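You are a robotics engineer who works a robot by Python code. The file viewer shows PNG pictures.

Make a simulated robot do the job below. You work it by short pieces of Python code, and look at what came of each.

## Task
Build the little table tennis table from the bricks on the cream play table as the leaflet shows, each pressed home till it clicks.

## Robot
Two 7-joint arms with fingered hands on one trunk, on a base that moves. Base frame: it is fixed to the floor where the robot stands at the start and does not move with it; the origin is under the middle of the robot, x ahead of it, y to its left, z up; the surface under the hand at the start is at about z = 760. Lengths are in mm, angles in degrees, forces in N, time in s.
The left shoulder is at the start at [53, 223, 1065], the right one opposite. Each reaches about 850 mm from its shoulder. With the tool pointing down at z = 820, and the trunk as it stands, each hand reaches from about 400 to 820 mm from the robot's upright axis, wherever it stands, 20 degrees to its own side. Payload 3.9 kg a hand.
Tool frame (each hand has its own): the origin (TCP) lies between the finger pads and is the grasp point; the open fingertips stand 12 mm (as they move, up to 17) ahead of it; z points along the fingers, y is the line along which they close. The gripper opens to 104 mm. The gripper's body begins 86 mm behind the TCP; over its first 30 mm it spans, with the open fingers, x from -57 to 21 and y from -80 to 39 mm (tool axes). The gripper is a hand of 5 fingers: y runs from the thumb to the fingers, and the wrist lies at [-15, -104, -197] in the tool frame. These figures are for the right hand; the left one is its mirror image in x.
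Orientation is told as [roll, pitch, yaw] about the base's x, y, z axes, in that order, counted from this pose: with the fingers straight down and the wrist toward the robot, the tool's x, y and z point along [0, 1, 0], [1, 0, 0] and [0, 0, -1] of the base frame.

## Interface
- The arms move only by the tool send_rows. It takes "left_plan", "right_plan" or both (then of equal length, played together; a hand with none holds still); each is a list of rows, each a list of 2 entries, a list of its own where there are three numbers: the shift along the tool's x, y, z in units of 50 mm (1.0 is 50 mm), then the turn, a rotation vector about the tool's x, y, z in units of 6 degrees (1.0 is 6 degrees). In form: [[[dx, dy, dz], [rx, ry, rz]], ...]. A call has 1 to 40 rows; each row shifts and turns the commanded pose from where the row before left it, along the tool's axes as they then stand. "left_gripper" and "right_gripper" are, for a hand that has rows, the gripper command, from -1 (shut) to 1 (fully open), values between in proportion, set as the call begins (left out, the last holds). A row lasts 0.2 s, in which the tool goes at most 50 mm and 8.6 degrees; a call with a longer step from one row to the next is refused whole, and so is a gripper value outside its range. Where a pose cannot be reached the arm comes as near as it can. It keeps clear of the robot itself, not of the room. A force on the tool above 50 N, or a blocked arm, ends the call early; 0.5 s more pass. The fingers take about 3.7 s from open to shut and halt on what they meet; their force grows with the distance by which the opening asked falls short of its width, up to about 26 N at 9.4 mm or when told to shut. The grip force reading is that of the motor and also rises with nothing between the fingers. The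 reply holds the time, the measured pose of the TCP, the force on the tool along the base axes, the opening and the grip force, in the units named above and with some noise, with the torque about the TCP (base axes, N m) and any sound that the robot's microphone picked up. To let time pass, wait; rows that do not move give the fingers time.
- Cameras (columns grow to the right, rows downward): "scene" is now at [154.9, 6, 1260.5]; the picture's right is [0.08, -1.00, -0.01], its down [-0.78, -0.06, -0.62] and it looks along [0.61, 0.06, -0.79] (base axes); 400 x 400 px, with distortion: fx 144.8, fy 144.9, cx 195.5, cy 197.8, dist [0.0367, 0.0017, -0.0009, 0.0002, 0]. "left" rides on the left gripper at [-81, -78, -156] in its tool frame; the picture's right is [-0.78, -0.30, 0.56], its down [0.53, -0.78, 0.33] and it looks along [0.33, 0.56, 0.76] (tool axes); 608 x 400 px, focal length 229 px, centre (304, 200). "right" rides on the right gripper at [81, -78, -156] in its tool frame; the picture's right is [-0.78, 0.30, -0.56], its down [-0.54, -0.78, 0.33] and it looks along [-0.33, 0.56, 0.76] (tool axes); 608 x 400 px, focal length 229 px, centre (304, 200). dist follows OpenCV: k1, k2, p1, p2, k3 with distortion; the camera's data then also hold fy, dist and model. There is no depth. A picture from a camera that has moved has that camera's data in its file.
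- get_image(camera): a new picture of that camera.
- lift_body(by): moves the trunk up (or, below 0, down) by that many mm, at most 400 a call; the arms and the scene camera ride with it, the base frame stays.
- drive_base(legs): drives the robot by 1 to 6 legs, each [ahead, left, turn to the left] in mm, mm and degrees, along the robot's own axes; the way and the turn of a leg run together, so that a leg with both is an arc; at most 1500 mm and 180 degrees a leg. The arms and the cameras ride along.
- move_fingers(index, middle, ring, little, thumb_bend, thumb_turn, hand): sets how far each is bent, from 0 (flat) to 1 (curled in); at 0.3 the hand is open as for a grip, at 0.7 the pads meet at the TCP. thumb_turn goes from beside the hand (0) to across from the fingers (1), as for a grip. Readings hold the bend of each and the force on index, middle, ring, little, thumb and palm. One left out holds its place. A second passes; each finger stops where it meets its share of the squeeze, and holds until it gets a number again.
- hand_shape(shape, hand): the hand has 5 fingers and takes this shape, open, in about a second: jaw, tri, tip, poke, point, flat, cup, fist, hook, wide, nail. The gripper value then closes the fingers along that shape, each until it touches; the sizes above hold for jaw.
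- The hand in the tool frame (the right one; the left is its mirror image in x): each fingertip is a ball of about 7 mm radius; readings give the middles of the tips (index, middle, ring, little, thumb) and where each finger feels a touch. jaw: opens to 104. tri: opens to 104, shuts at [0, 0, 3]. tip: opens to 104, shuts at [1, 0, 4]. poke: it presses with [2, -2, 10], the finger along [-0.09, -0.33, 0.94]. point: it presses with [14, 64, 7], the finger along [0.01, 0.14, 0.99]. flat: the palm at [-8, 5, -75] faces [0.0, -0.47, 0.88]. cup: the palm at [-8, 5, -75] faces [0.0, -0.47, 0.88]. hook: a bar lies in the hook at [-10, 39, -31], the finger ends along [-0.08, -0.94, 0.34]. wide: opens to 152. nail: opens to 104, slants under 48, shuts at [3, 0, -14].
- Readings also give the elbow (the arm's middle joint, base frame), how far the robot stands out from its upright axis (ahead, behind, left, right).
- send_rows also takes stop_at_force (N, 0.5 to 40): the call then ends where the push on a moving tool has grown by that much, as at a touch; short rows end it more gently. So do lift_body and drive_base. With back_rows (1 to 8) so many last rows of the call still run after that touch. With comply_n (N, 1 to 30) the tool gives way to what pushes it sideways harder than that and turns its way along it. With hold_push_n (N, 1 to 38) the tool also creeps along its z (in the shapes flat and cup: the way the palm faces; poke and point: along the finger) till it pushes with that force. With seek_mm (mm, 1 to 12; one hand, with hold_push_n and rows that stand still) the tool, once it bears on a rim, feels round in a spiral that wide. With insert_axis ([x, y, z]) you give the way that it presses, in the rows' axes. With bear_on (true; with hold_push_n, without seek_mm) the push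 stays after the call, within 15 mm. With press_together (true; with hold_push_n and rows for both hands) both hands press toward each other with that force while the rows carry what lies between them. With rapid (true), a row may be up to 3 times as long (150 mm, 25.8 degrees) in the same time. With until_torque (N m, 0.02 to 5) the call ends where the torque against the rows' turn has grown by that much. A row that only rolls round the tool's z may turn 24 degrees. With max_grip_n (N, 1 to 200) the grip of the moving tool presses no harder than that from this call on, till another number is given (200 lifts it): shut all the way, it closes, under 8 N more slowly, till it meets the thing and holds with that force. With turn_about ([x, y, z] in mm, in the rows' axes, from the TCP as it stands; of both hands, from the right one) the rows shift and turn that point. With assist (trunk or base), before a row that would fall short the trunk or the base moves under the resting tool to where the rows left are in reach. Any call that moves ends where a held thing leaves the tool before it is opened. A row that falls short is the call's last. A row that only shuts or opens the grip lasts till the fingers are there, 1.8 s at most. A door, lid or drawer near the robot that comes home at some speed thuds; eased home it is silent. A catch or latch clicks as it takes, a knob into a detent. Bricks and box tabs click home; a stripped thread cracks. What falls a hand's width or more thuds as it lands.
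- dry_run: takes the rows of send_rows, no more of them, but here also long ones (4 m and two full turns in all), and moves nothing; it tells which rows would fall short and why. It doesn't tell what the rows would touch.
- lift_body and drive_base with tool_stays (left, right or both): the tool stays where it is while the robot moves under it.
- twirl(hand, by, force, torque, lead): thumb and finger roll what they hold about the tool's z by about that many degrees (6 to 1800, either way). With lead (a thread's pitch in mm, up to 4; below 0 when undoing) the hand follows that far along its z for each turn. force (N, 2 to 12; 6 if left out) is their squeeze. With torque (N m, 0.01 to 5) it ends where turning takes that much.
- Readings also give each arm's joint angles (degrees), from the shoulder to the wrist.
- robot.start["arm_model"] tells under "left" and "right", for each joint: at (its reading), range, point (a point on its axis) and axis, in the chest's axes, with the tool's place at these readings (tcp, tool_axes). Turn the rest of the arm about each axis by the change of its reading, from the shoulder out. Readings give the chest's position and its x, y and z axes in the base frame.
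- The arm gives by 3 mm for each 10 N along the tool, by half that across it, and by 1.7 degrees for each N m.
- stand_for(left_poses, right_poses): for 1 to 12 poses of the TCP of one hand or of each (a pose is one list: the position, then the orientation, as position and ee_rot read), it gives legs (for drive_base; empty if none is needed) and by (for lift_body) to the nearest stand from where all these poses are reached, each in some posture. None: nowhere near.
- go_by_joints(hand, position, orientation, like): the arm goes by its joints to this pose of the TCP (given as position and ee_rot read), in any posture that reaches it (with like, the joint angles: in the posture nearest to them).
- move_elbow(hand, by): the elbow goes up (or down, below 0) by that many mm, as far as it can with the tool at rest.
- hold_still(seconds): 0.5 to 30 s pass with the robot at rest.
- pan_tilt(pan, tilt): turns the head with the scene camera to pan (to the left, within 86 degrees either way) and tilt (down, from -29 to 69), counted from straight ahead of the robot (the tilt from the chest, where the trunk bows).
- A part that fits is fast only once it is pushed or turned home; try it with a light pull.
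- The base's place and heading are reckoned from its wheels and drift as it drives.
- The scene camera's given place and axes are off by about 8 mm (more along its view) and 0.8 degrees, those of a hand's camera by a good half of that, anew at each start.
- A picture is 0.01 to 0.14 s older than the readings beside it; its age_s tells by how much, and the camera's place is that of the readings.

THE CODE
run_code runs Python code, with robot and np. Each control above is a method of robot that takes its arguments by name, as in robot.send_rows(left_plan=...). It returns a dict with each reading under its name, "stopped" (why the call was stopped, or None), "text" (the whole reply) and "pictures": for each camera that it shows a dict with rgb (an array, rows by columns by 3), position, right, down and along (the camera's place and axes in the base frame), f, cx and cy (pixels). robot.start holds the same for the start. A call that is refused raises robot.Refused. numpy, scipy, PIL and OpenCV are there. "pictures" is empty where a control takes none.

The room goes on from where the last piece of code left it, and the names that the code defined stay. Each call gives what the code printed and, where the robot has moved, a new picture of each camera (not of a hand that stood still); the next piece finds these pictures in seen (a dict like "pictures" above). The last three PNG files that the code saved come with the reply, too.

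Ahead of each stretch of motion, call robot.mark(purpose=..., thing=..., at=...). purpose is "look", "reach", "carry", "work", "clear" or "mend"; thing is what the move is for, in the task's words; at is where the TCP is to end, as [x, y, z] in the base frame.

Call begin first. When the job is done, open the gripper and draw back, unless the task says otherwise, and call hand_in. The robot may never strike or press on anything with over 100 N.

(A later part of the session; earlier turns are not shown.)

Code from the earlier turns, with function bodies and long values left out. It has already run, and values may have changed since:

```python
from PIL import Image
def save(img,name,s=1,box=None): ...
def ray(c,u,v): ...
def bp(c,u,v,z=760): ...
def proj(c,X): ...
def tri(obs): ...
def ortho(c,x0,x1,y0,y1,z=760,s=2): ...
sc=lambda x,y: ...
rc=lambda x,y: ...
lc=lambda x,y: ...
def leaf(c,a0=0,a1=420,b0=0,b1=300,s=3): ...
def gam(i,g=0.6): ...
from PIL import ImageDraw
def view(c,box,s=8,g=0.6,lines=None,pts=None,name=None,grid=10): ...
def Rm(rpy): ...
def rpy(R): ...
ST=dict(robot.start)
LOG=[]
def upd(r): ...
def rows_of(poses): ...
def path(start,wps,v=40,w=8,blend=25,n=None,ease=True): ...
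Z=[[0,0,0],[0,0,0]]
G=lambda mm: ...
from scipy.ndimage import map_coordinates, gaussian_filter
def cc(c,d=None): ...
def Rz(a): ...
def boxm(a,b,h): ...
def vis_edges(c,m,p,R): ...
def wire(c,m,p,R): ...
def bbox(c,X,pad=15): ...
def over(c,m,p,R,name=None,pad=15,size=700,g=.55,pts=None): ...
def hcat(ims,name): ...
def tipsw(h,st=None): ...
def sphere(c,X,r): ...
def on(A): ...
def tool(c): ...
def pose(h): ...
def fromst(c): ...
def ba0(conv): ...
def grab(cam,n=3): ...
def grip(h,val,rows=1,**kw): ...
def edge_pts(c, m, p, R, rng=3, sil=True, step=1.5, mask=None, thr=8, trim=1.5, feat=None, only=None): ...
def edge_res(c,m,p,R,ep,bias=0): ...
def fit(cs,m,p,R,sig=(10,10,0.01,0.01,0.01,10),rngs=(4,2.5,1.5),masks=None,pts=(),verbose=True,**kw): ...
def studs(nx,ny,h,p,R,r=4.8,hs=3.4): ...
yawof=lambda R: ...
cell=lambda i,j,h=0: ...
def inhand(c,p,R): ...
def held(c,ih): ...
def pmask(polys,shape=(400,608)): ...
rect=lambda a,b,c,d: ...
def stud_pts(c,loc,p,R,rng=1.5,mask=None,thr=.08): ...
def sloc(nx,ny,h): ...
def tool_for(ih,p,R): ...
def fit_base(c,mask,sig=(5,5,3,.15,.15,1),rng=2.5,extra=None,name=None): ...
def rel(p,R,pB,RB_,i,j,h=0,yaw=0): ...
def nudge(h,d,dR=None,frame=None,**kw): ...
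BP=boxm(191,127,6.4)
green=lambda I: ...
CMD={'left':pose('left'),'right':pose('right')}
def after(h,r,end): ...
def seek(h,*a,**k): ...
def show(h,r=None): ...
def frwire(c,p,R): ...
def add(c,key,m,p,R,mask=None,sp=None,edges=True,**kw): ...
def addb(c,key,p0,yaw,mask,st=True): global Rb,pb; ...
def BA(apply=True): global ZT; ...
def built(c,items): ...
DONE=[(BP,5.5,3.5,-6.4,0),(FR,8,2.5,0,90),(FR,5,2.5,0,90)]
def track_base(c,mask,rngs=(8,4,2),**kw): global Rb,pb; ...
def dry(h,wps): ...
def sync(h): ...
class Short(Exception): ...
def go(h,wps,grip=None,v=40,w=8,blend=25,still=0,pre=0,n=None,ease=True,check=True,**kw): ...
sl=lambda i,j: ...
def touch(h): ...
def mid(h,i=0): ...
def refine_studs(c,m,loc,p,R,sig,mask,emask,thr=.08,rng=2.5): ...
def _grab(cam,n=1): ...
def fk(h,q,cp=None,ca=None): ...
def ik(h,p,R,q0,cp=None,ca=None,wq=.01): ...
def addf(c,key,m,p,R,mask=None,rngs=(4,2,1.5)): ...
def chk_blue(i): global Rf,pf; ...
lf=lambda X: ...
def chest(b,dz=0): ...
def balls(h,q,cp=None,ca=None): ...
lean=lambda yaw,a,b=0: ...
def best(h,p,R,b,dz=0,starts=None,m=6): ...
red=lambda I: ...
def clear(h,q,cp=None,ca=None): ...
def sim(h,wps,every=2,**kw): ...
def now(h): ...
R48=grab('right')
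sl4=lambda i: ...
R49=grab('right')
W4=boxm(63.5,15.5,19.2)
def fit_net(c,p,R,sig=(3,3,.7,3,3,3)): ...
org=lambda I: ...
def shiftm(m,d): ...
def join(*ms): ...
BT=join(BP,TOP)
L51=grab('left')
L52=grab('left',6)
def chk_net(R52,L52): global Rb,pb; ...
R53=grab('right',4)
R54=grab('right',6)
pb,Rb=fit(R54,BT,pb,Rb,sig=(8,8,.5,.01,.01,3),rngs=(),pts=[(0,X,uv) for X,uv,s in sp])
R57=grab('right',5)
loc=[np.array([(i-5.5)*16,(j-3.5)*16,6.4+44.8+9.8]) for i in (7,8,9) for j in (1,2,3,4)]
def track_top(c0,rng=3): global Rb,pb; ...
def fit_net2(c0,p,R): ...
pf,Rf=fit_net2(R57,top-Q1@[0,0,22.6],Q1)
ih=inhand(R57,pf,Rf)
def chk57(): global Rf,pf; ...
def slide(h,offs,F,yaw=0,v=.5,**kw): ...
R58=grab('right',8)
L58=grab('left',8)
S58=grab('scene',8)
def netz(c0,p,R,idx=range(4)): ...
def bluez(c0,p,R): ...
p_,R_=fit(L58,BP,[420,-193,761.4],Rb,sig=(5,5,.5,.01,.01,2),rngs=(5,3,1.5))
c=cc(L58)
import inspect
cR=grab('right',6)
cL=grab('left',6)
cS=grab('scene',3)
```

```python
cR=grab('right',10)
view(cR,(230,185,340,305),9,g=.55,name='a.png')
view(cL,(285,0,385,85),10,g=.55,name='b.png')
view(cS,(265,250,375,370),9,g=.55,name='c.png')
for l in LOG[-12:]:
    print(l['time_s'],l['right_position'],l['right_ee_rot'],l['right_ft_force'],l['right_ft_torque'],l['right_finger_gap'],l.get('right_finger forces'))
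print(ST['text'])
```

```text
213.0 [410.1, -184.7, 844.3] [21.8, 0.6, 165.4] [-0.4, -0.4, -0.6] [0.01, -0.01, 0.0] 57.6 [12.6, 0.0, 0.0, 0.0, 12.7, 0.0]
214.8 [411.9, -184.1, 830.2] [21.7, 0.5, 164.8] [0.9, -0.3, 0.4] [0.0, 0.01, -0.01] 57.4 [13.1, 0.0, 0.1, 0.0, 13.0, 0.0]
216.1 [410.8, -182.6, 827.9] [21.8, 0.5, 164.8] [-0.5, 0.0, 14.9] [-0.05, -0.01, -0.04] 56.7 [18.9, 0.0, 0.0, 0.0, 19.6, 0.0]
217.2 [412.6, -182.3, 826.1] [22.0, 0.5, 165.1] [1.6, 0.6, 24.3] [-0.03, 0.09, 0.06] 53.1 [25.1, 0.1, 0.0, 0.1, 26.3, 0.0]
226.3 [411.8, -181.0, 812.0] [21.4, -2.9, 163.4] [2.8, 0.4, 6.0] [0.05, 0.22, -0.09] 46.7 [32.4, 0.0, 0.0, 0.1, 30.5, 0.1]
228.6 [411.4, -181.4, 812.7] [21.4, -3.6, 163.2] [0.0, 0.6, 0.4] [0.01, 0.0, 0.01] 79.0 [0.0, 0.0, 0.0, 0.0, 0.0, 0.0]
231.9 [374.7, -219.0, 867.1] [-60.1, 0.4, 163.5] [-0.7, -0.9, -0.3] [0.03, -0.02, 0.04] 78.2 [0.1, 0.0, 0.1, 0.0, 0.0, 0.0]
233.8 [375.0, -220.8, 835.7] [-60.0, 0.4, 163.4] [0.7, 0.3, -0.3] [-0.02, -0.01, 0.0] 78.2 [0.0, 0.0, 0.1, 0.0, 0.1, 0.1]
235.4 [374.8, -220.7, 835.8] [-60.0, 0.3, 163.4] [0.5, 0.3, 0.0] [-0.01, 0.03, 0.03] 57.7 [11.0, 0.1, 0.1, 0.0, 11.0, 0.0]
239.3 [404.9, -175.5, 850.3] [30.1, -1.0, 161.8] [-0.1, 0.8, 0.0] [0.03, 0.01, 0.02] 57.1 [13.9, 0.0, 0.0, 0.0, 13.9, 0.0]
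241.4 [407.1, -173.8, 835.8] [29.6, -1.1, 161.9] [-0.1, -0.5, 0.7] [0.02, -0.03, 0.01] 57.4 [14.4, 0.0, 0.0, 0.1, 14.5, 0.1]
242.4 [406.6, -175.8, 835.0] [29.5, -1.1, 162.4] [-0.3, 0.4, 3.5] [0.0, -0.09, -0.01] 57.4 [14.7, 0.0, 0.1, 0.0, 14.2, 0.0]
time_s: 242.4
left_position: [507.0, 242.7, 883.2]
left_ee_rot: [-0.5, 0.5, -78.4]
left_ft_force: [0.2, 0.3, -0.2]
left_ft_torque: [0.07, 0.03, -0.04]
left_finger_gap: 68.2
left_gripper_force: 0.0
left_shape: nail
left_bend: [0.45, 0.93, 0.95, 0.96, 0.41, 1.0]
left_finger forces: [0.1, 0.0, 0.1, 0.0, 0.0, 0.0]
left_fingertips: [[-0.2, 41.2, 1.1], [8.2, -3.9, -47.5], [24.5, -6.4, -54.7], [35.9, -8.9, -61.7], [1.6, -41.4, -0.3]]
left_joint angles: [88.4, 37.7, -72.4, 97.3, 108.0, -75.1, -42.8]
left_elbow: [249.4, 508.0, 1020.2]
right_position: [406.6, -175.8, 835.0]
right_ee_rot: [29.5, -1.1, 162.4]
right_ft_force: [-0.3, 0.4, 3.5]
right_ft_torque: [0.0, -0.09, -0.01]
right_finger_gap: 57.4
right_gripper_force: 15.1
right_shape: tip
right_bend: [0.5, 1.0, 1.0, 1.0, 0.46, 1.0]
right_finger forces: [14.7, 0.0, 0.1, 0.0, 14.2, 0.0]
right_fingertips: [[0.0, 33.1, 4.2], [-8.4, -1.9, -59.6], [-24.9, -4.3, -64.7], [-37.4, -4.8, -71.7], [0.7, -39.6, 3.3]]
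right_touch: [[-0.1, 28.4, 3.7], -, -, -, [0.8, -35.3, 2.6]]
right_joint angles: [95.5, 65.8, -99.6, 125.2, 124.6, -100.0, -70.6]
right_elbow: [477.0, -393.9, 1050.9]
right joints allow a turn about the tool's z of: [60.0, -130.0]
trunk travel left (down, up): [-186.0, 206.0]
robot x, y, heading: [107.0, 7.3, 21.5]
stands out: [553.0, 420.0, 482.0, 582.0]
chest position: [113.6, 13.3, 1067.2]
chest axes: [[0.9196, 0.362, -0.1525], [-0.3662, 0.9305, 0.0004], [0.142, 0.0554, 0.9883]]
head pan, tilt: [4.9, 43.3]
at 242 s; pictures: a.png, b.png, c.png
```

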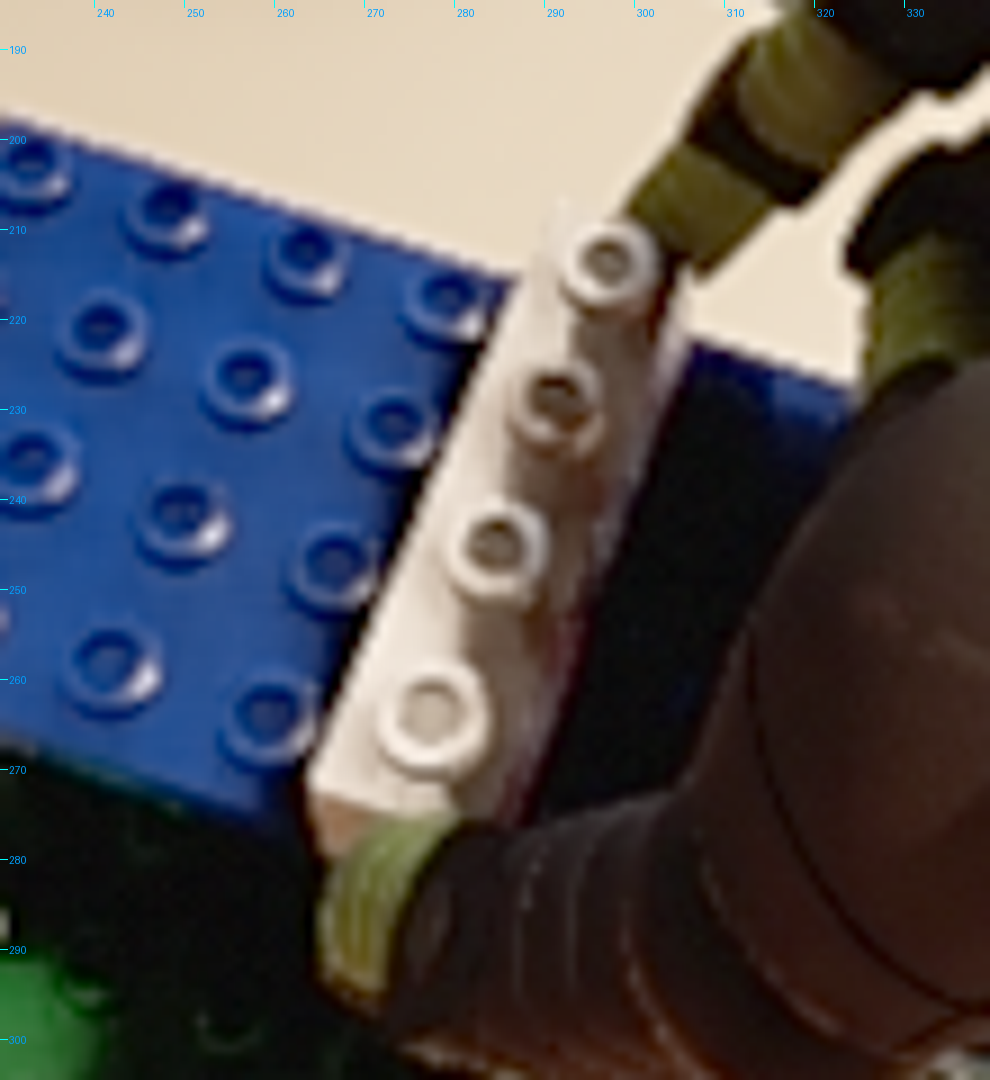

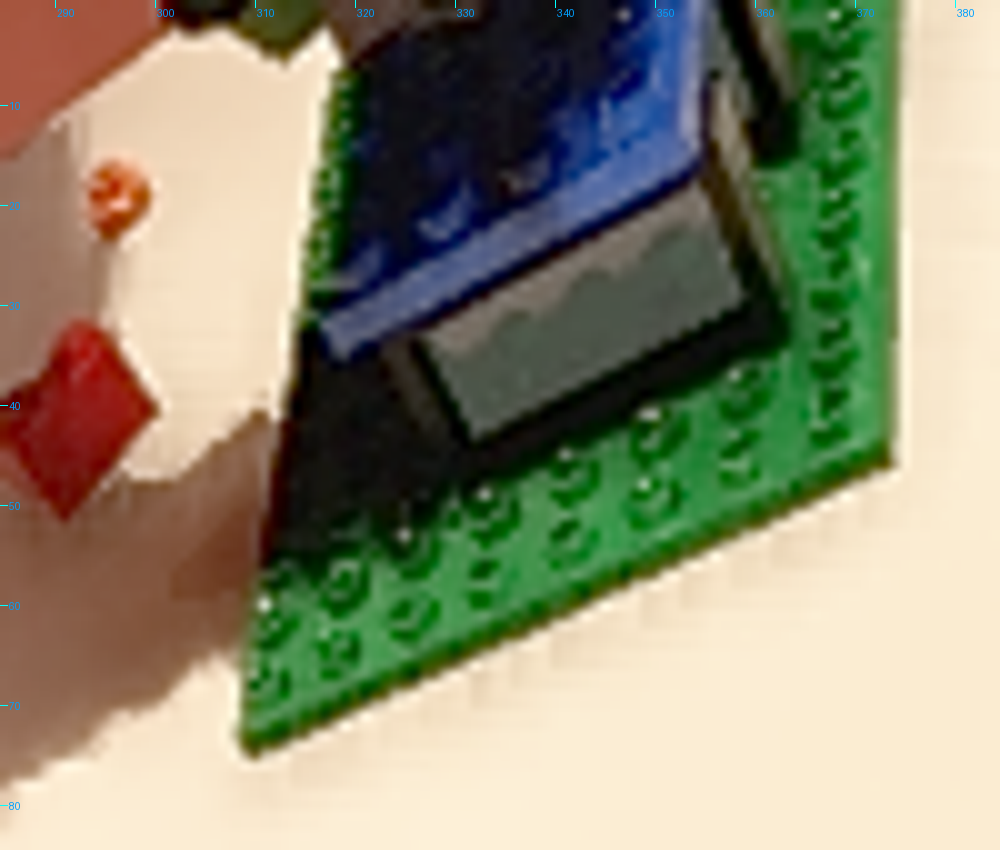

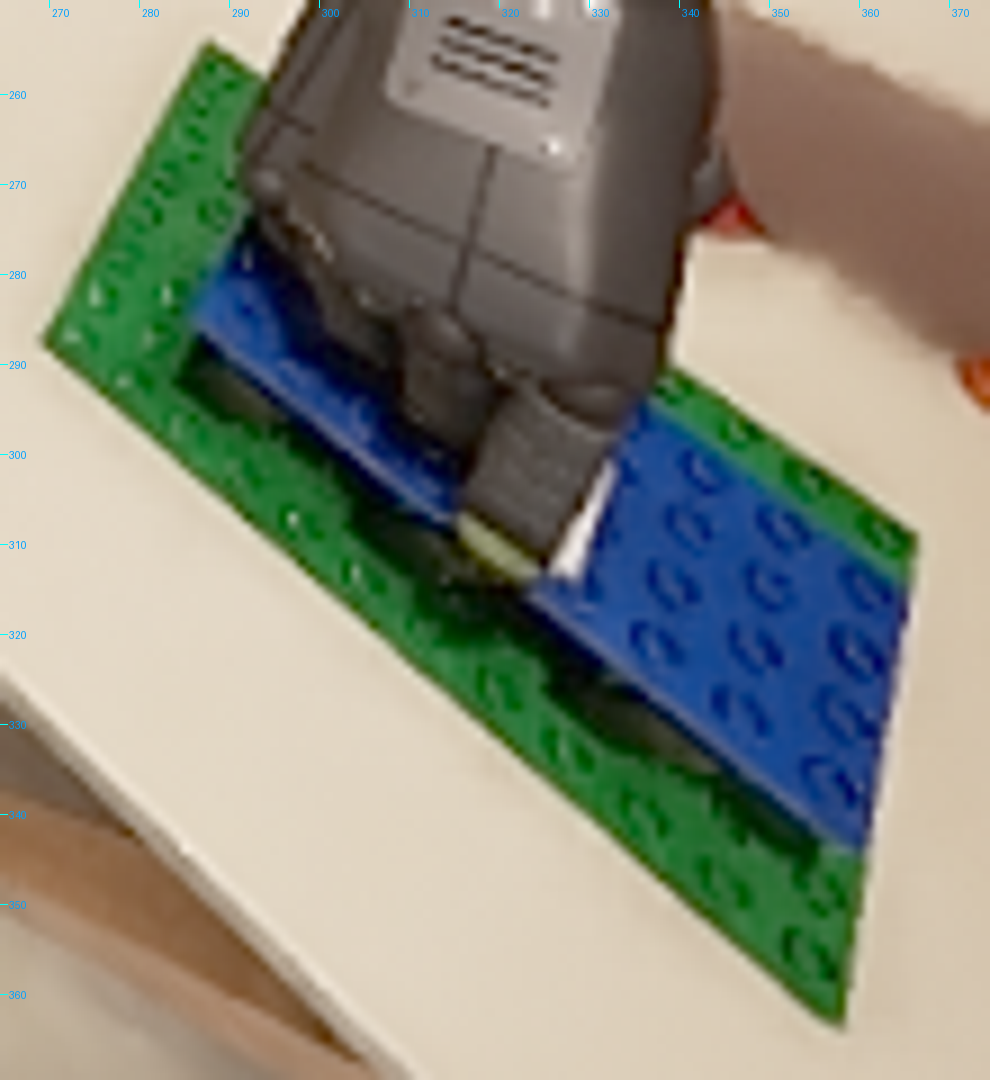

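```python
c0=cR;c=cc(c0)
pb[2]=761.5
track_top(c0);pT_,RT_=pb.copy(),Rb.copy()
sp=stud_pts(c0,[np.array([(i-5.5)*16,(j-3.5)*16,61.]) for i in range(6,10) for j in range(1,5)],pb,Rb,rng=3,thr=.02);print(len(sp))
p2,R2=fit(c0,BP,pb,Rb,sig=(10,10,10,.01,.01,3),rngs=(),pts=[(0,X,uv) for X,uv,s in sp])
gl=[np.array([(i-5.5)*16,(j-3.5)*16,9.8]) for i,j in [(11,7),(10,7),(9,7),(8,7),(7,7),(11,6),(10,6),(9,6),(8,6),(7,6),(11,5),(10,5),(9,5),(11,4),(0,7),(1,7),(0,6),(1,6),(0,5),(1,5)]]
sg=stud_pts(c0,gl,pb,Rb,rng=4,thr=.02);print(len(sg))
p3,R3=fit(c0,BP,pb,Rb,sig=(10,10,10,.01,.01,3),rngs=(),pts=[(0,X,uv) for X,uv,s in sg])
view(c,(145,190,365,390),5,g=.6,pts=[uv for X,uv,s in sp+sg],lines=built(c,DONE[-2:])+wire(c,BP,pb,Rb),name='a.png')
```

```text
fit [ 419.61 -195.79  761.7 ] [   0.01    0.01 -107.23] sd [0.17 0.06 0.58 0.01 0.01 0.04] n 266 med 0.11 bias 0.05
fit [ 419.73 -195.74  764.34] [   0.01    0.01 -107.02] sd [0.12 0.06 0.33 0.01 0.01 0.04] n 204 med 0.17 bias -0.87
16
fit [ 418.17 -196.32  762.23] [   0.01    0.01 -107.16] sd [0.36 0.17 0.72 0.01 0.01 0.21] n 32 med 0.09 bias 0.00
18
fit [ 419.38 -195.79  762.77] [   0.01    0.01 -107.23] sd [0.1  0.11 0.33 0.01 0.01 0.07] n 36 med 0.13 bias 0.00
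at 242 s; pictures: a.png
```

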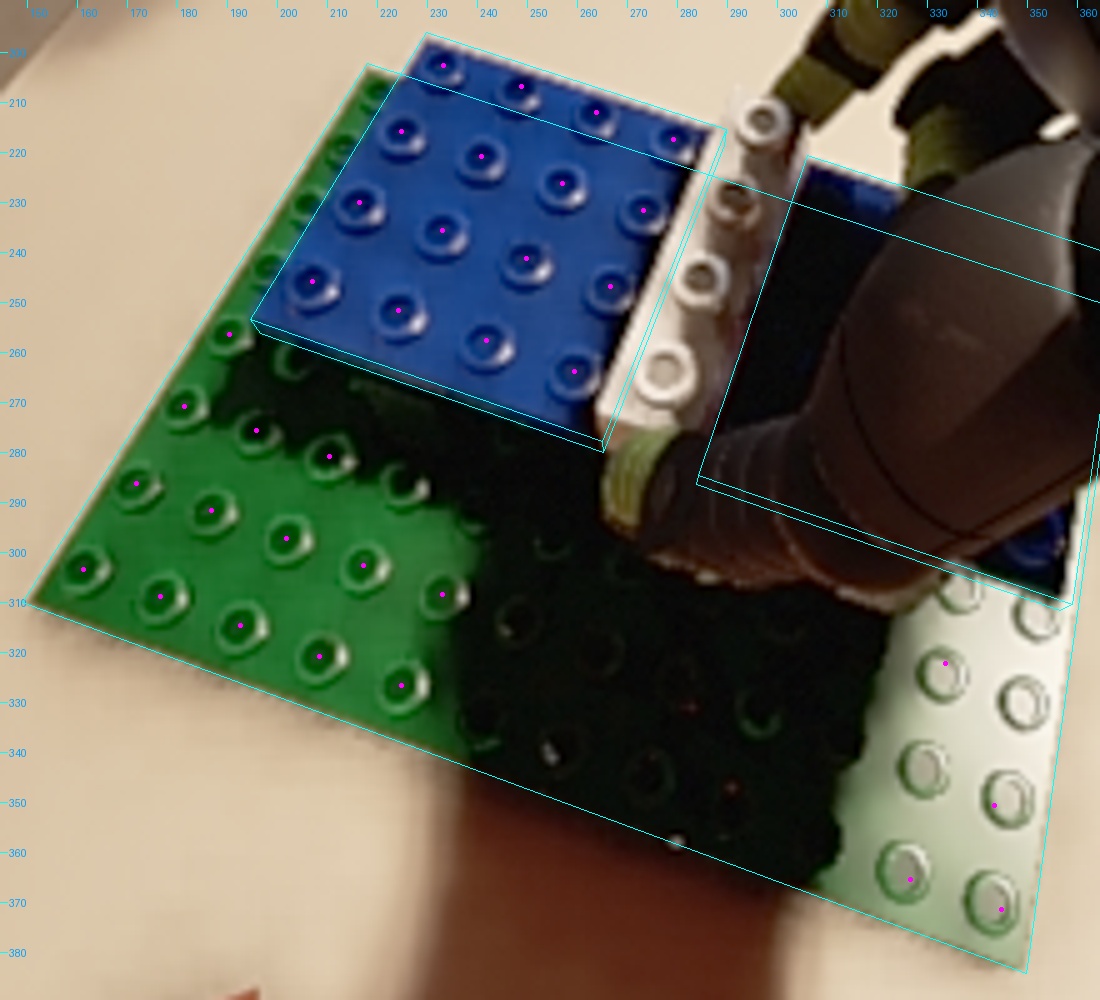

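```python
pics=[(v['st']['time_s'],k,v['h']) for k,v in list(globals().items()) if isinstance(v,dict) and 'rgb' in v and 'st' in v]
print(sorted(pics)[-45:])
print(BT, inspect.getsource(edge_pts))
```

```text
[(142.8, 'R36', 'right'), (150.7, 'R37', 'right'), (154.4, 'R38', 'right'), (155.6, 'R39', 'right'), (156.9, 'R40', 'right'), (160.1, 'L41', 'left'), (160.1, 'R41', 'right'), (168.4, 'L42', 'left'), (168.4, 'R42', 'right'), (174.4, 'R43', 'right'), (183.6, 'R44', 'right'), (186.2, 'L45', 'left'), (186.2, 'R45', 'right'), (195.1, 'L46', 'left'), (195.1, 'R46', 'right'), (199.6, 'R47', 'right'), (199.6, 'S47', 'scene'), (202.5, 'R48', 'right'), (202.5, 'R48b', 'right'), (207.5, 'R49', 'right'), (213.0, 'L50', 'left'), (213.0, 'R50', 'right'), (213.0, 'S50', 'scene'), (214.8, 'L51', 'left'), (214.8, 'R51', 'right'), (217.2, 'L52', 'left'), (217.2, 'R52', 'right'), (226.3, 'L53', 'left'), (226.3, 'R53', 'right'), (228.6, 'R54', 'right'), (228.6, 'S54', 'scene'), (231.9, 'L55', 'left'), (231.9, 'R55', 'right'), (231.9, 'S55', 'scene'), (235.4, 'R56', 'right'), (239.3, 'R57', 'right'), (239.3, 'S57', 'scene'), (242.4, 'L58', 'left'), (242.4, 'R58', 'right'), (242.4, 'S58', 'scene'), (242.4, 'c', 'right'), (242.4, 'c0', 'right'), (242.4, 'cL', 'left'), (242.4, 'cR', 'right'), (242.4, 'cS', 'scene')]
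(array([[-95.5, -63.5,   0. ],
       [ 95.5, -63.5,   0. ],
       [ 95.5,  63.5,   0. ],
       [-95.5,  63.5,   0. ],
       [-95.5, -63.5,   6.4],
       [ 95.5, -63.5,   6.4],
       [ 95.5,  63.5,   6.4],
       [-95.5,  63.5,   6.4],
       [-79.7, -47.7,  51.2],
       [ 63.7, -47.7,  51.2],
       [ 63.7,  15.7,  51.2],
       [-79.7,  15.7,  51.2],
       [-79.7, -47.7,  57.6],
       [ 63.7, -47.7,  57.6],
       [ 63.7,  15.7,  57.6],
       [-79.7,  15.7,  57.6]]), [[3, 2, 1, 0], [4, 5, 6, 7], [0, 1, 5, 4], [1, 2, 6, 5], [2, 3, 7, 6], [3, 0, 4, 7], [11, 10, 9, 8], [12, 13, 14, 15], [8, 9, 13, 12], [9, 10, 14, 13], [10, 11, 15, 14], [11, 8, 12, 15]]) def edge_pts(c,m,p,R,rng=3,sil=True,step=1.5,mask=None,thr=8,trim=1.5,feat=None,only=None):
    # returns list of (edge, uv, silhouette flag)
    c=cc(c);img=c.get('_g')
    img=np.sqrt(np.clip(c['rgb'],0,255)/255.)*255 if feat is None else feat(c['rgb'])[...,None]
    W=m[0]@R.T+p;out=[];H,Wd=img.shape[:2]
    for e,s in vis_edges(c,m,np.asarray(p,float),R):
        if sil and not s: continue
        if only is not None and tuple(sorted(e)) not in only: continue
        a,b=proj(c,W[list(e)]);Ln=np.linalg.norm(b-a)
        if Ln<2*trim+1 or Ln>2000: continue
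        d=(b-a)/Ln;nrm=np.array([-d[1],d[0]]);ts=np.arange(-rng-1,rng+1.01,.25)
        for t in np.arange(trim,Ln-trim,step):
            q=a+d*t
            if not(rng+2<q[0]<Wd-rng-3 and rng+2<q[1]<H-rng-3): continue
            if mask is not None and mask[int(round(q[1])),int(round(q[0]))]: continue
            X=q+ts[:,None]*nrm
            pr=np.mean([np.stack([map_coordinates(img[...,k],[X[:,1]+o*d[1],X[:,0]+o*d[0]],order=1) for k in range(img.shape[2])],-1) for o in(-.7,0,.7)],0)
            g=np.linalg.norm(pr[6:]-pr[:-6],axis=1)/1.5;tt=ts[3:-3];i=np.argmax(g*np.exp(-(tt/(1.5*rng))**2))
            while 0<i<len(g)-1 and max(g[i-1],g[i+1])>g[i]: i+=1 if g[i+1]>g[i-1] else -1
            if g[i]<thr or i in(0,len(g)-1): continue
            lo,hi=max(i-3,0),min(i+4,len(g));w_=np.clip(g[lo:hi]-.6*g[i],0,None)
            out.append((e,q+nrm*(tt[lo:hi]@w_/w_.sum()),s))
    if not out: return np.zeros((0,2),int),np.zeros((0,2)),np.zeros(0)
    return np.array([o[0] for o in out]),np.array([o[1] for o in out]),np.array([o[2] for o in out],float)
at 242 s; pictures: none, as the robot has not moved
```

```python
def topoff(c0,p0=(420,-196,761.7),R0=None,cols=range(6,10),mask=None):
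    R0=Rz(-107) if R0 is None else R0
    mk=pmask([rect(226,0,608,320)]) if mask is None else mask
    p1,R1=fit(c0,BP,p0,R0,sig=(15,15,2,.01,.01,5),rngs=(10,6,4,2,1.5),masks=mk,verbose=False)
    p1,R1=fit(c0,BP,p1,R1,sig=(8,8,3,.01,.01,3),rngs=(2,1.5),masks=mk)
    sp=stud_pts(c0,[np.array([(i-5.5)*16,(j-3.5)*16,61.]) for i in cols for j in range(1,5)],p1,R1,rng=4,thr=.02)
    c=cc(c0)
    d=np.array([R1.T@(bp(c,uv,p1[2]+61)-p1)-X for X,uv,s in sp])
    ray=R1.T@(p1+R1@[32,-16,61]-c['position']);print(c0['st']['time_s'],len(sp),'offset',np.median(d,0),'ray',ray/-ray[2])
    return p1,R1
for k in ['R48','R50','R51','R52','R53','R57','R58']:
    try: topoff(globals()[k])
    except Exception as e: print(k,e)
hcat([view(L51,(295,0,375,80),6,g=.55),view(L52,(295,0,375,80),6,g=.55),view(L58,(295,0,375,80),6,g=.55)],'a.png') if 'name' in inspect.signature(hcat).parameters or len(inspect.signature(hcat).parameters)>1 else None
```

```text
numpy/_core/fromnumeric.py:3860: RuntimeWarning: Mean of empty slice.
  return _methods._mean(a, axis=axis, dtype=dtype,
numpy/_core/_methods.py:144: RuntimeWarning: invalid value encountered in scalar divide
  ret = ret.dtype.type(ret / rcount)
fit [ 420.  -196.   761.7] [   0.    0. -107.] sd [8.   8.   3.   0.01 0.01 3.  ] n 0 med nan bias 0.00
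202.5 0 offset nan ray [ 1.4 -1.8 -1. ]
fit [ 422.01 -199.9   758.79] [   0.      0.   -107.47] sd [0.25 0.21 1.06 0.01 0.01 0.13] n 45 med 0.17 bias -0.06
R50 operands could not be broadcast together with shapes (2,) (3,) 
fit [ 419.73 -197.2   761.49] [  -0.     -0.   -107.52] sd [0.3  0.27 1.03 0.01 0.01 0.2 ] n 40 med 0.18 bias 0.01
R51 operands could not be broadcast together with shapes (2,) (3,) 
fit [ 424.39 -198.47  762.41] [   0.      0.   -106.57] sd [2.04 1.08 2.92 0.01 0.01 0.68] n 27 med 0.05 bias -0.00
R52 operands could not be broadcast together with shapes (2,) (3,) 
fit [ 421.7  -199.18  760.44] [  -0.     -0.   -106.39] sd [0.35 0.27 1.04 0.01 0.01 0.16] n 53 med 0.08 bias 0.10
R53 operands could not be broadcast together with shapes (2,) (3,) 
fit [ 419.17 -194.51  761.4 ] [  -0.      0.   -107.28] sd [0.22 0.08 0.83 0.01 0.01 0.04] n 248 med 0.12 bias 0.05
R57 operands could not be broadcast together with shapes (2,) (3,) 
fit [ 419.65 -195.79  761.83] [  -0.      0.   -107.24] sd [0.19 0.06 0.7  0.01 0.01 0.04] n 265 med 0.12 bias 0.00
R58 operands could not be broadcast together with shapes (2,) (3,)
at 242 s; pictures: a.png
```

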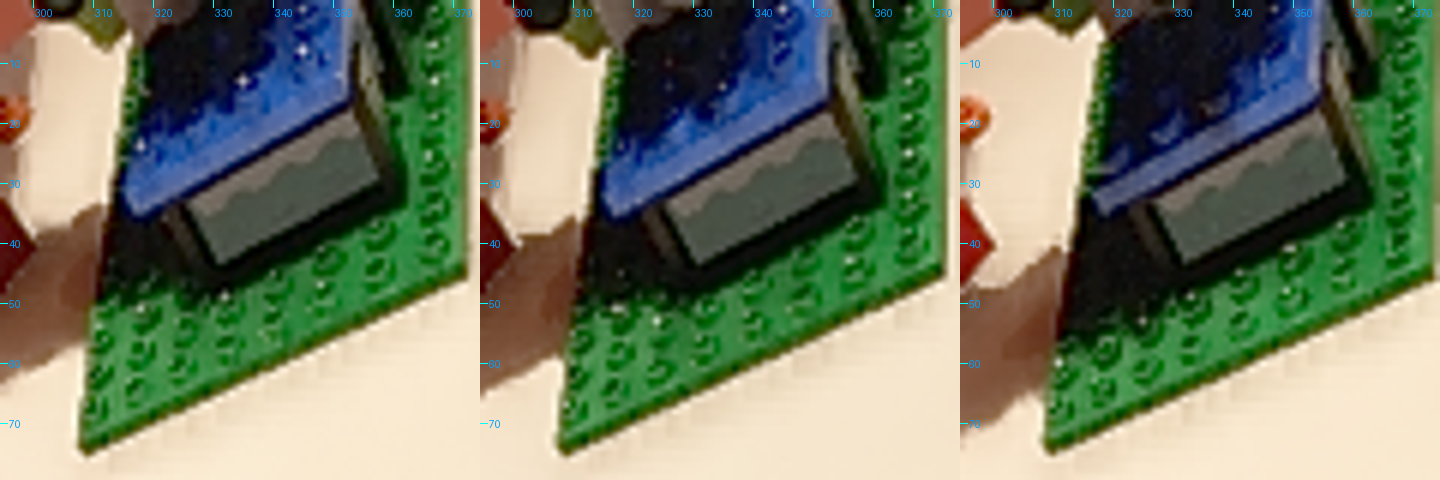

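```python
def topoff(c0,p0=(420,-196,761.7),R0=None,cols=range(6,10),mask=None):
    R0=Rz(-107) if R0 is None else R0
    mk=pmask([rect(226,0,608,320)]) if mask is None else mask
    p1,R1=fit(c0,BP,p0,R0,sig=(15,15,2,.01,.01,5),rngs=(10,6,4,2,1.5),masks=mk,verbose=False)
    p1,R1=fit(c0,BP,p1,R1,sig=(8,8,3,1,1,3),rngs=(2,1.5),masks=mk)
    sp=stud_pts(c0,[np.array([(i-5.5)*16,(j-3.5)*16,61.]) for i in cols for j in range(1,5)],p1,R1,rng=5,thr=.02)
    c=cc(c0)
    def bpp(uv,X):
        d=c['along']+(uv[0]-c['cx'])/c['f']*c['right']+(uv[1]-c['cy'])/c['f']*c['down'];d=R1.T@d;o=R1.T@(c['position']-p1);return o+d*(X[2]-o[2])/d[2]-X,d/-d[2]
    for X,uv,s in sp: print(X,*bpp(uv,X))
    return p1,R1
for k in ['R57','cR']:
    p1,R1=topoff(globals()[k])
pb,Rb=p1,R1;c=cc(cR)
view(c,(180,185,375,330),6,g=.45,lines=built(c,DONE[-2:])+wire(c,BP,pb,Rb),name='a.png')
view(c,(180,185,375,330),6,g=.4,name='b.png')
```

```text
fit [ 419.14 -194.75  762.01] [  -0.32    0.59 -107.3 ] sd [0.26 0.37 0.93 0.81 0.35 0.04] n 248 med 0.10 bias -0.04
[  8. -40.  61.] [ 0.2  -2.78  0.  ] [ 0.17 -0.49 -1.  ]
[  8. -24.  61.] [-0.38 -2.07  0.  ] [ 0.16 -0.41 -1.  ]
[ 8. -8. 61.] [-0.7  -1.38  0.  ] [ 0.16 -0.33 -1.  ]
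[ 8.  8. 61.] [-0.71 -1.75  0.  ] [ 0.16 -0.26 -1.  ]
[ 24. -40.  61.] [-0.22 -1.14  0.  ] [ 0.24 -0.49 -1.  ]
[ 24. -24.  61.] [-0.17 -1.47  0.  ] [ 0.24 -0.41 -1.  ]
[24. -8. 61.] [-0.28 -1.66  0.  ] [ 0.24 -0.34 -1.  ]
[24.  8. 61.] [-0.18 -1.73  0.  ] [ 0.24 -0.26 -1.  ]
[ 40. -40.  61.] [-0.23 -1.95  0.  ] [ 0.32 -0.49 -1.  ]
[ 40. -24.  61.] [-0.17 -1.64  0.  ] [ 0.32 -0.41 -1.  ]
[40. -8. 61.] [-0.11 -1.63  0.  ] [ 0.32 -0.34 -1.  ]
[40.  8. 61.] [ 0.11 -1.67  0.  ] [ 0.32 -0.26 -1.  ]
[ 56. -40.  61.] [-0.25 -1.2   0.  ] [ 0.4  -0.49 -1.  ]
[ 56. -24.  61.] [ 0.01 -1.61  0.  ] [ 0.4  -0.41 -1.  ]
[56. -8. 61.] [ 0.07 -1.6   0.  ] [ 0.4  -0.34 -1.  ]
[56.  8. 61.] [ 0.18 -1.68  0.  ] [ 0.4  -0.26 -1.  ]
fit [ 419.6  -196.01  762.24] [  -0.19    0.52 -107.25] sd [0.26 0.33 0.8  0.7  0.29 0.04] n 267 med 0.10 bias -0.04
[  8. -40.  61.] [ 0.26 -1.37 -0.  ] [ 0.18 -0.54 -1.  ]
[  8. -24.  61.] [ 0.18 -1.41  0.  ] [ 0.18 -0.45 -1.  ]
[ 8. -8. 61.] [ 0.26 -1.51  0.  ] [ 0.18 -0.37 -1.  ]
[ 8.  8. 61.] [ 0.2  -1.51  0.  ] [ 0.18 -0.29 -1.  ]
[ 24. -40.  61.] [ 0.2  -1.72  0.  ] [ 0.26 -0.54 -1.  ]
[ 24. -24.  61.] [ 0.25 -1.42  0.  ] [ 0.26 -0.45 -1.  ]
[24. -8. 61.] [ 0.23 -1.56  0.  ] [ 0.26 -0.37 -1.  ]
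[24.  8. 61.] [ 0.27 -1.52  0.  ] [ 0.26 -0.29 -1.  ]
[ 40. -40.  61.] [ 0.06 -2.12  0.  ] [ 0.34 -0.54 -1.  ]
[ 40. -24.  61.] [ 0.31 -1.43  0.  ] [ 0.35 -0.45 -1.  ]
[40. -8. 61.] [ 0.35 -1.42  0.  ] [ 0.35 -0.37 -1.  ]
[40.  8. 61.] [ 0.34 -1.53  0.  ] [ 0.35 -0.29 -1.  ]
[ 56. -40.  61.] [ 0.08 -1.22  0.  ] [ 0.43 -0.54 -1.  ]
[ 56. -24.  61.] [ 0.42 -1.28  0.  ] [ 0.43 -0.45 -1.  ]
[56. -8. 61.] [ 0.32 -1.47  0.  ] [ 0.43 -0.37 -1.  ]
[56.  8. 61.] [ 0.36 -1.44  0.  ] [ 0.43 -0.29 -1.  ]
at 242 s; pictures: a.png, b.png
```

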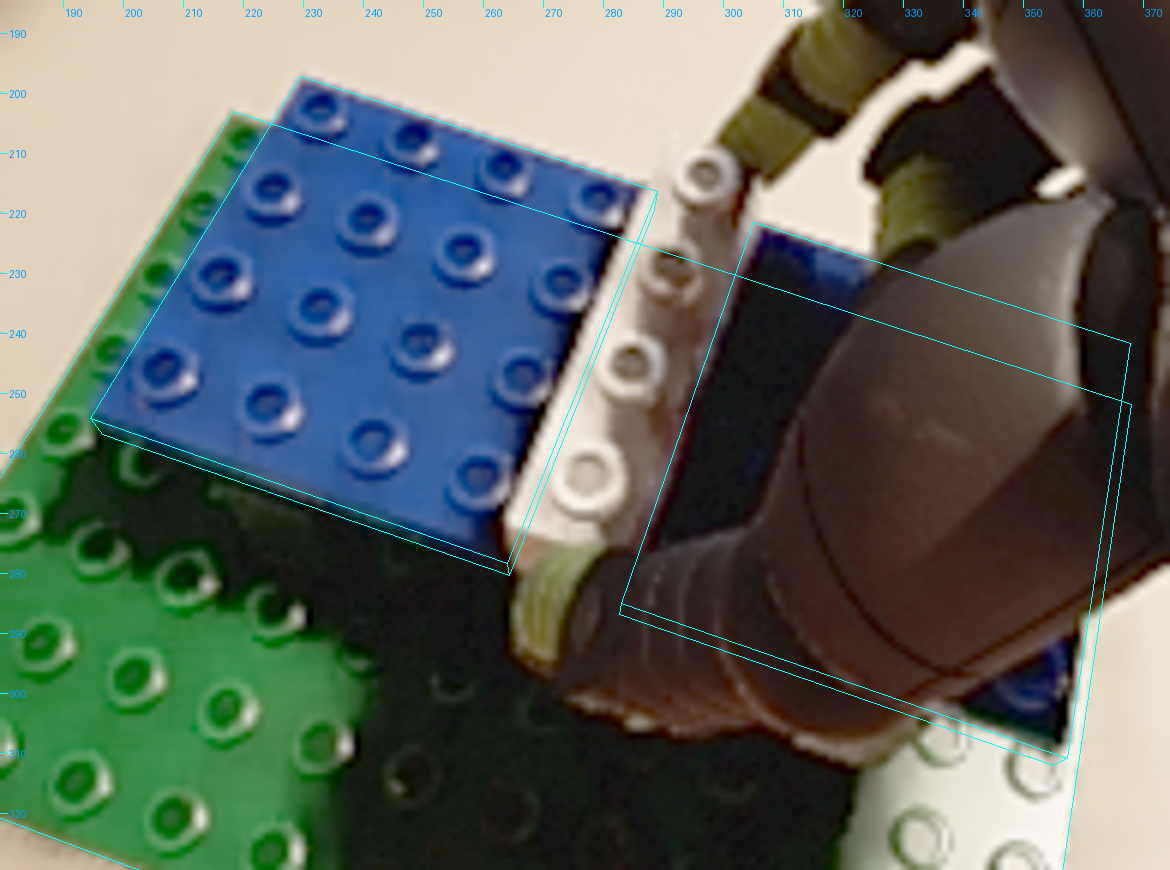

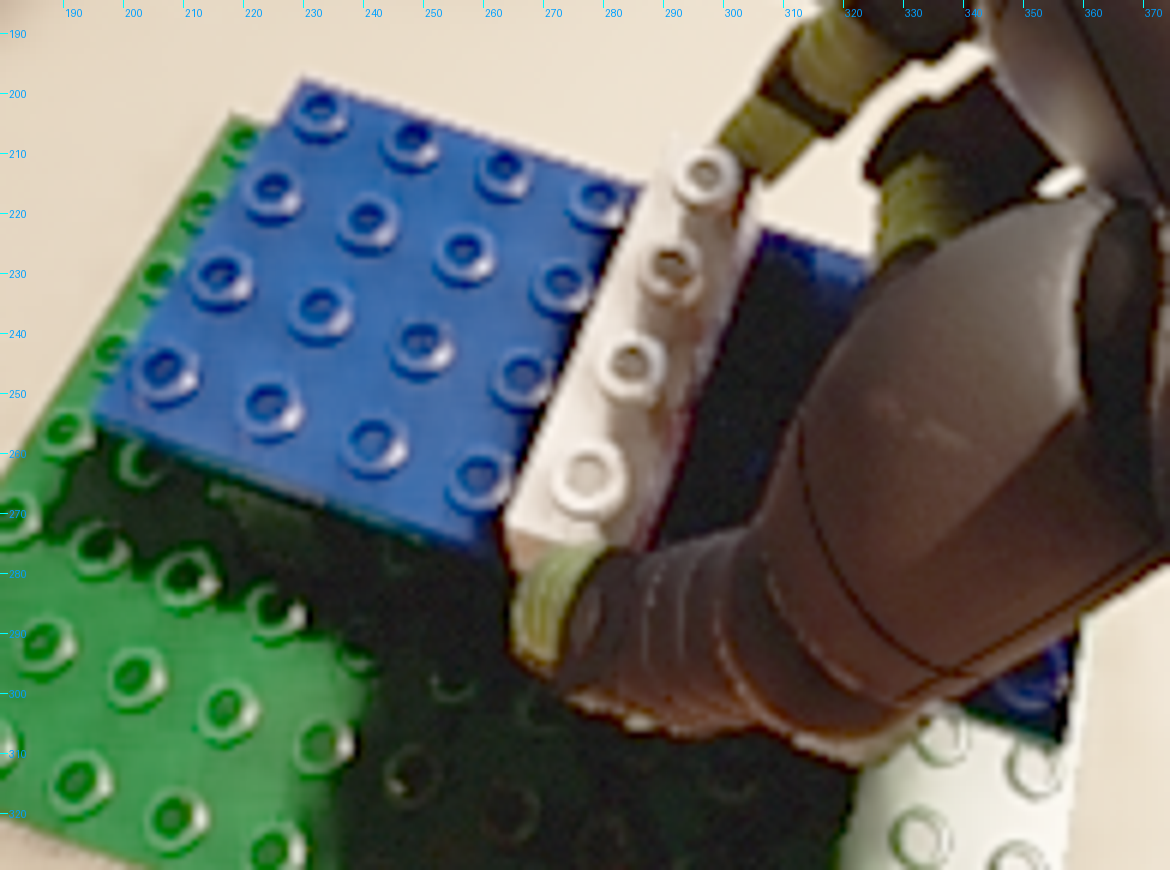

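```python
mk=pmask([rect(226,0,608,320)])
p1,R1=fit(R57,BP,[419.2,-194.5,761.8],Rz(-107.28),sig=(8,8,.5,.01,.01,3),rngs=(2,1.5),masks=mk)
def ortho(c0,p1,R1,h,u0,u1,v0,v1,s=10,g=.5,lines=True):
    c=cc(c0);U,V=np.meshgrid(np.arange(u0,u1,1/s),np.arange(v1,v0,-1/s))
    X=np.stack([U,V,0*U+h],-1).reshape(-1,3)@R1.T+p1;uv=proj(c,X)
    a=np.stack([map_coordinates(c['rgb'][...,k].astype(float),[uv[:,1],uv[:,0]],order=3) for k in range(3)],-1).reshape(U.shape+(3,))
    im=Image.fromarray(gam(np.clip(a,0,255),g));d=ImageDraw.Draw(im)
    if lines:
        for u in np.arange(-96,97,16):
            for v in np.arange(-64,65,4): x,y=(u-u0)*s,(v1-v)*s;d.line([(x,y-3),(x,y+3)],fill=(255,0,255))
        for u in np.arange(-96,97,4):
            for v in np.arange(-64,65,16): x,y=(u-u0)*s,(v1-v)*s;d.line([(x-3,y),(x+3,y)],fill=(255,0,255))
    return im
ortho(R57,p1,R1,57.6,-90,70,-60,30,8,.4).save('a.png')
cR=grab('right',20)
pb,Rb=fit(cR,BP,[419.6,-195.8,761.8],Rz(-107.24),sig=(8,8,.5,.01,.01,3),rngs=(2,1.5),masks=mk)
ortho(cR,pb,Rb,57.6,-90,70,-60,30,8,.4).save('b.png')
ortho(cR,pb,Rb,57.6+19.2,-30,15,-60,30,12,1).save('c.png')
```

```text
fit [ 419.25 -194.51  761.7 ] [  -0.      0.   -107.28] sd [0.12 0.08 0.43 0.01 0.01 0.04] n 248 med 0.12 bias -0.05
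fit [ 419.63 -195.79  761.82] [  -0.      0.   -107.22] sd [0.12 0.06 0.41 0.01 0.01 0.04] n 267 med 0.11 bias 0.01
at 242 s; pictures: a.png, b.png, c.png
```

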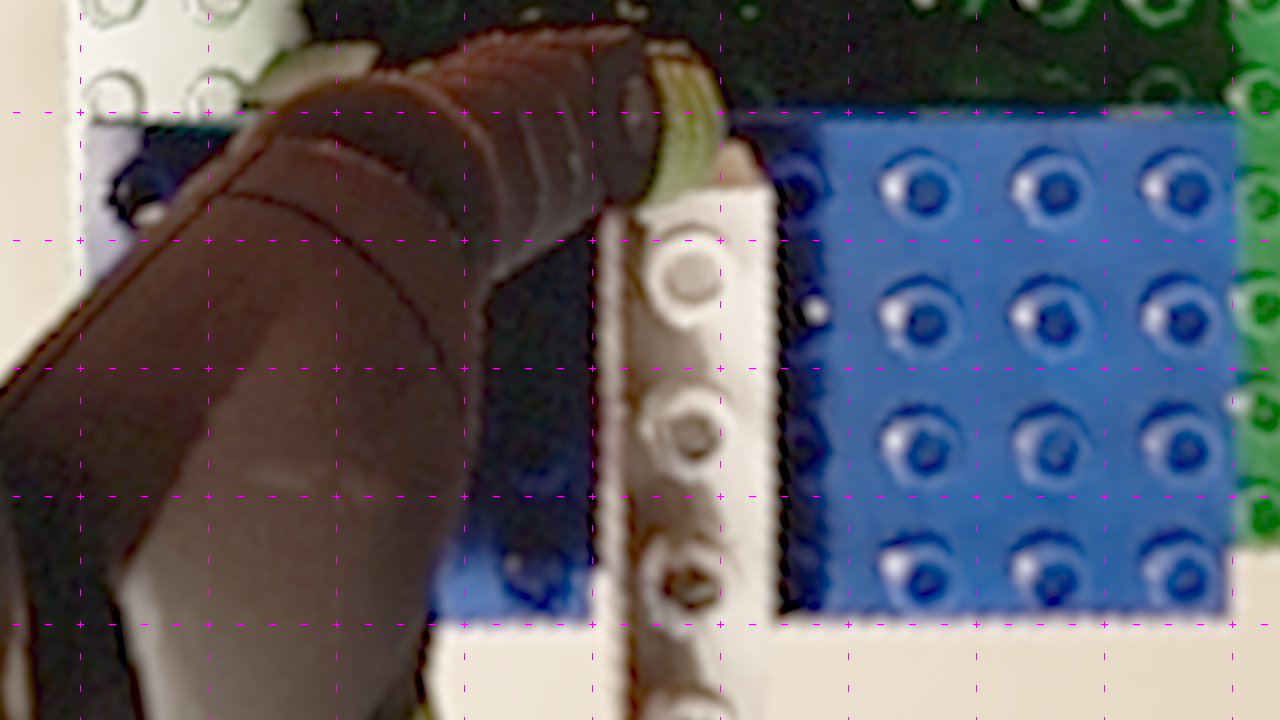

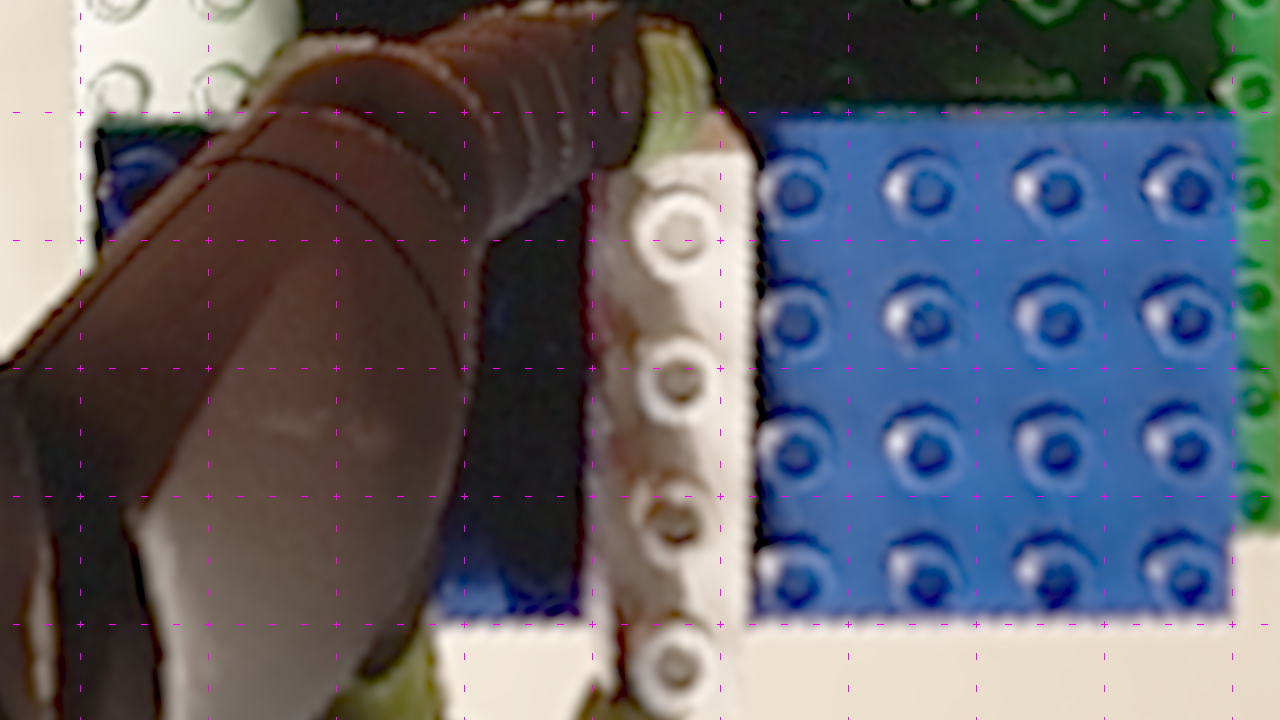

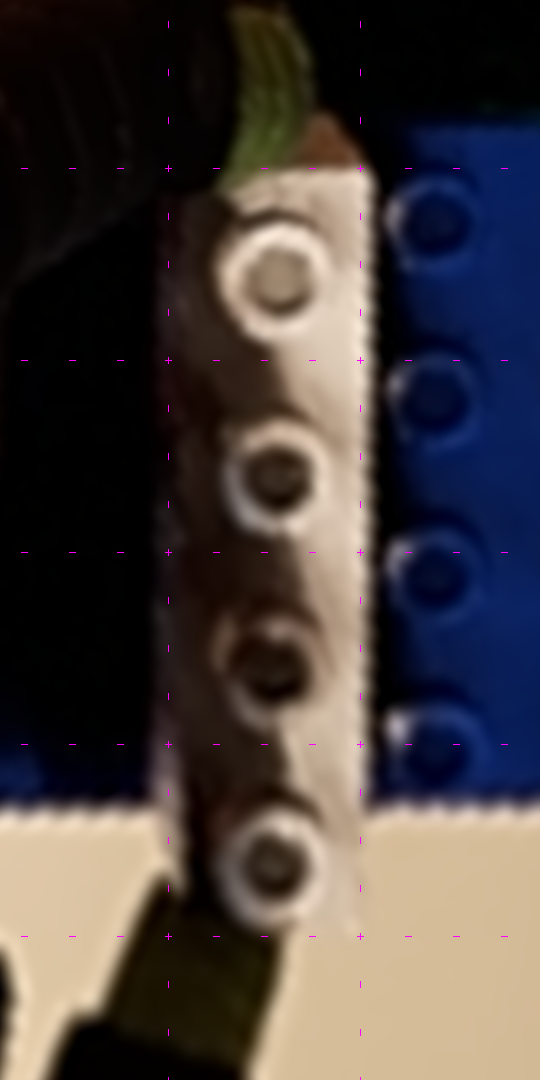

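```python
def wrench(h,n=30):
    Fs=[];Ts=[]
    for i in range(n):
        r=robot.get_image(camera=h)
        if h+'_ft_force' not in r: print(r.keys());return
        Fs.append(r[h+'_ft_force']);Ts.append(r[h+'_ft_torque'])
    print(r['time_s'],np.mean(Fs,0),np.std(Fs,0),np.mean(Ts,0)*1000,np.std(Ts,0)*1000);return np.mean(Fs,0),np.mean(Ts,0)*1000
wrench('right',12)
print(robot.dry_run(right_plan=[Z]).keys())
```

```text
dict_keys(['stopped', 'text', 'taken', 'pictures'])
dict_keys(['stopped', 'text', 'every row is in reach', 'right fingertips at the last pose, as now bent (base frame)', 'pictures'])
at 242 s; pictures: scene
```

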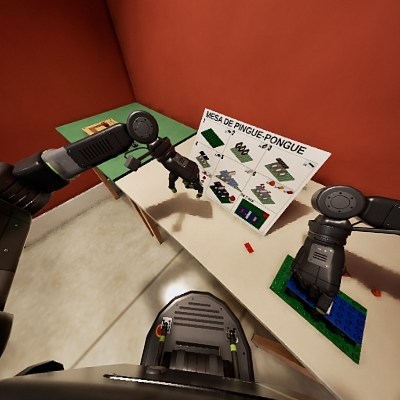

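```python
t,T=pose('right')
robot.mark(purpose='work',thing='white 1x4 net',at=[float(t[0]),float(t[1]),float(t[2]-5)])
r=slide('right',[(0,0,0)],9,yaw=.8,still=3)
R59=grab('right',10)
pb,Rb=fit(R59,BP,pb,Rb,sig=(8,8,.5,.01,.01,3),rngs=(4,2,1.5),masks=mk)
pf,Rf=fit_net2(R59,*held(R59,ih));rel(pf,Rf,pb,Rb,5,2.5,44.8,yaw=-90)
ortho(R59,pb,Rb,57.6,-90,70,-60,30,8,.4).save('b.png')
ortho(R59,pb,Rb,57.6+19.2,-30,15,-60,30,12,1).save('c.png')
```

```text
t 243.6 | pos [407.2, -174.1, 835.0] rot [29.7, -1.1, 163.4] F [0.5, -1.4, 8.0] T [-0.04, -0.02, -0.06] gap 56.5 gf 14.5 ff [14.4, 0.0, 0.1, 0.0, 14.9, 0.0]
   err [1.29 1.27 2.47]
fit [ 419.95 -194.36  762.08] [  -0.      0.   -107.12] sd [0.12 0.07 0.42 0.01 0.01 0.04] n 262 med 0.12 bias 0.25
4
fit [ 407.08 -181.59  820.1 ] [ -3.38   0.04 162.82] sd [0.61 0.17 0.84 0.67 1.08 0.31] n 57 med 0.13 bias 0.72
rel (u,v,h) [-0.42 -0.07  6.81] ang [ 0.04  3.38 -0.06]
at 244 s; pictures: scene, b.png, c.png
```

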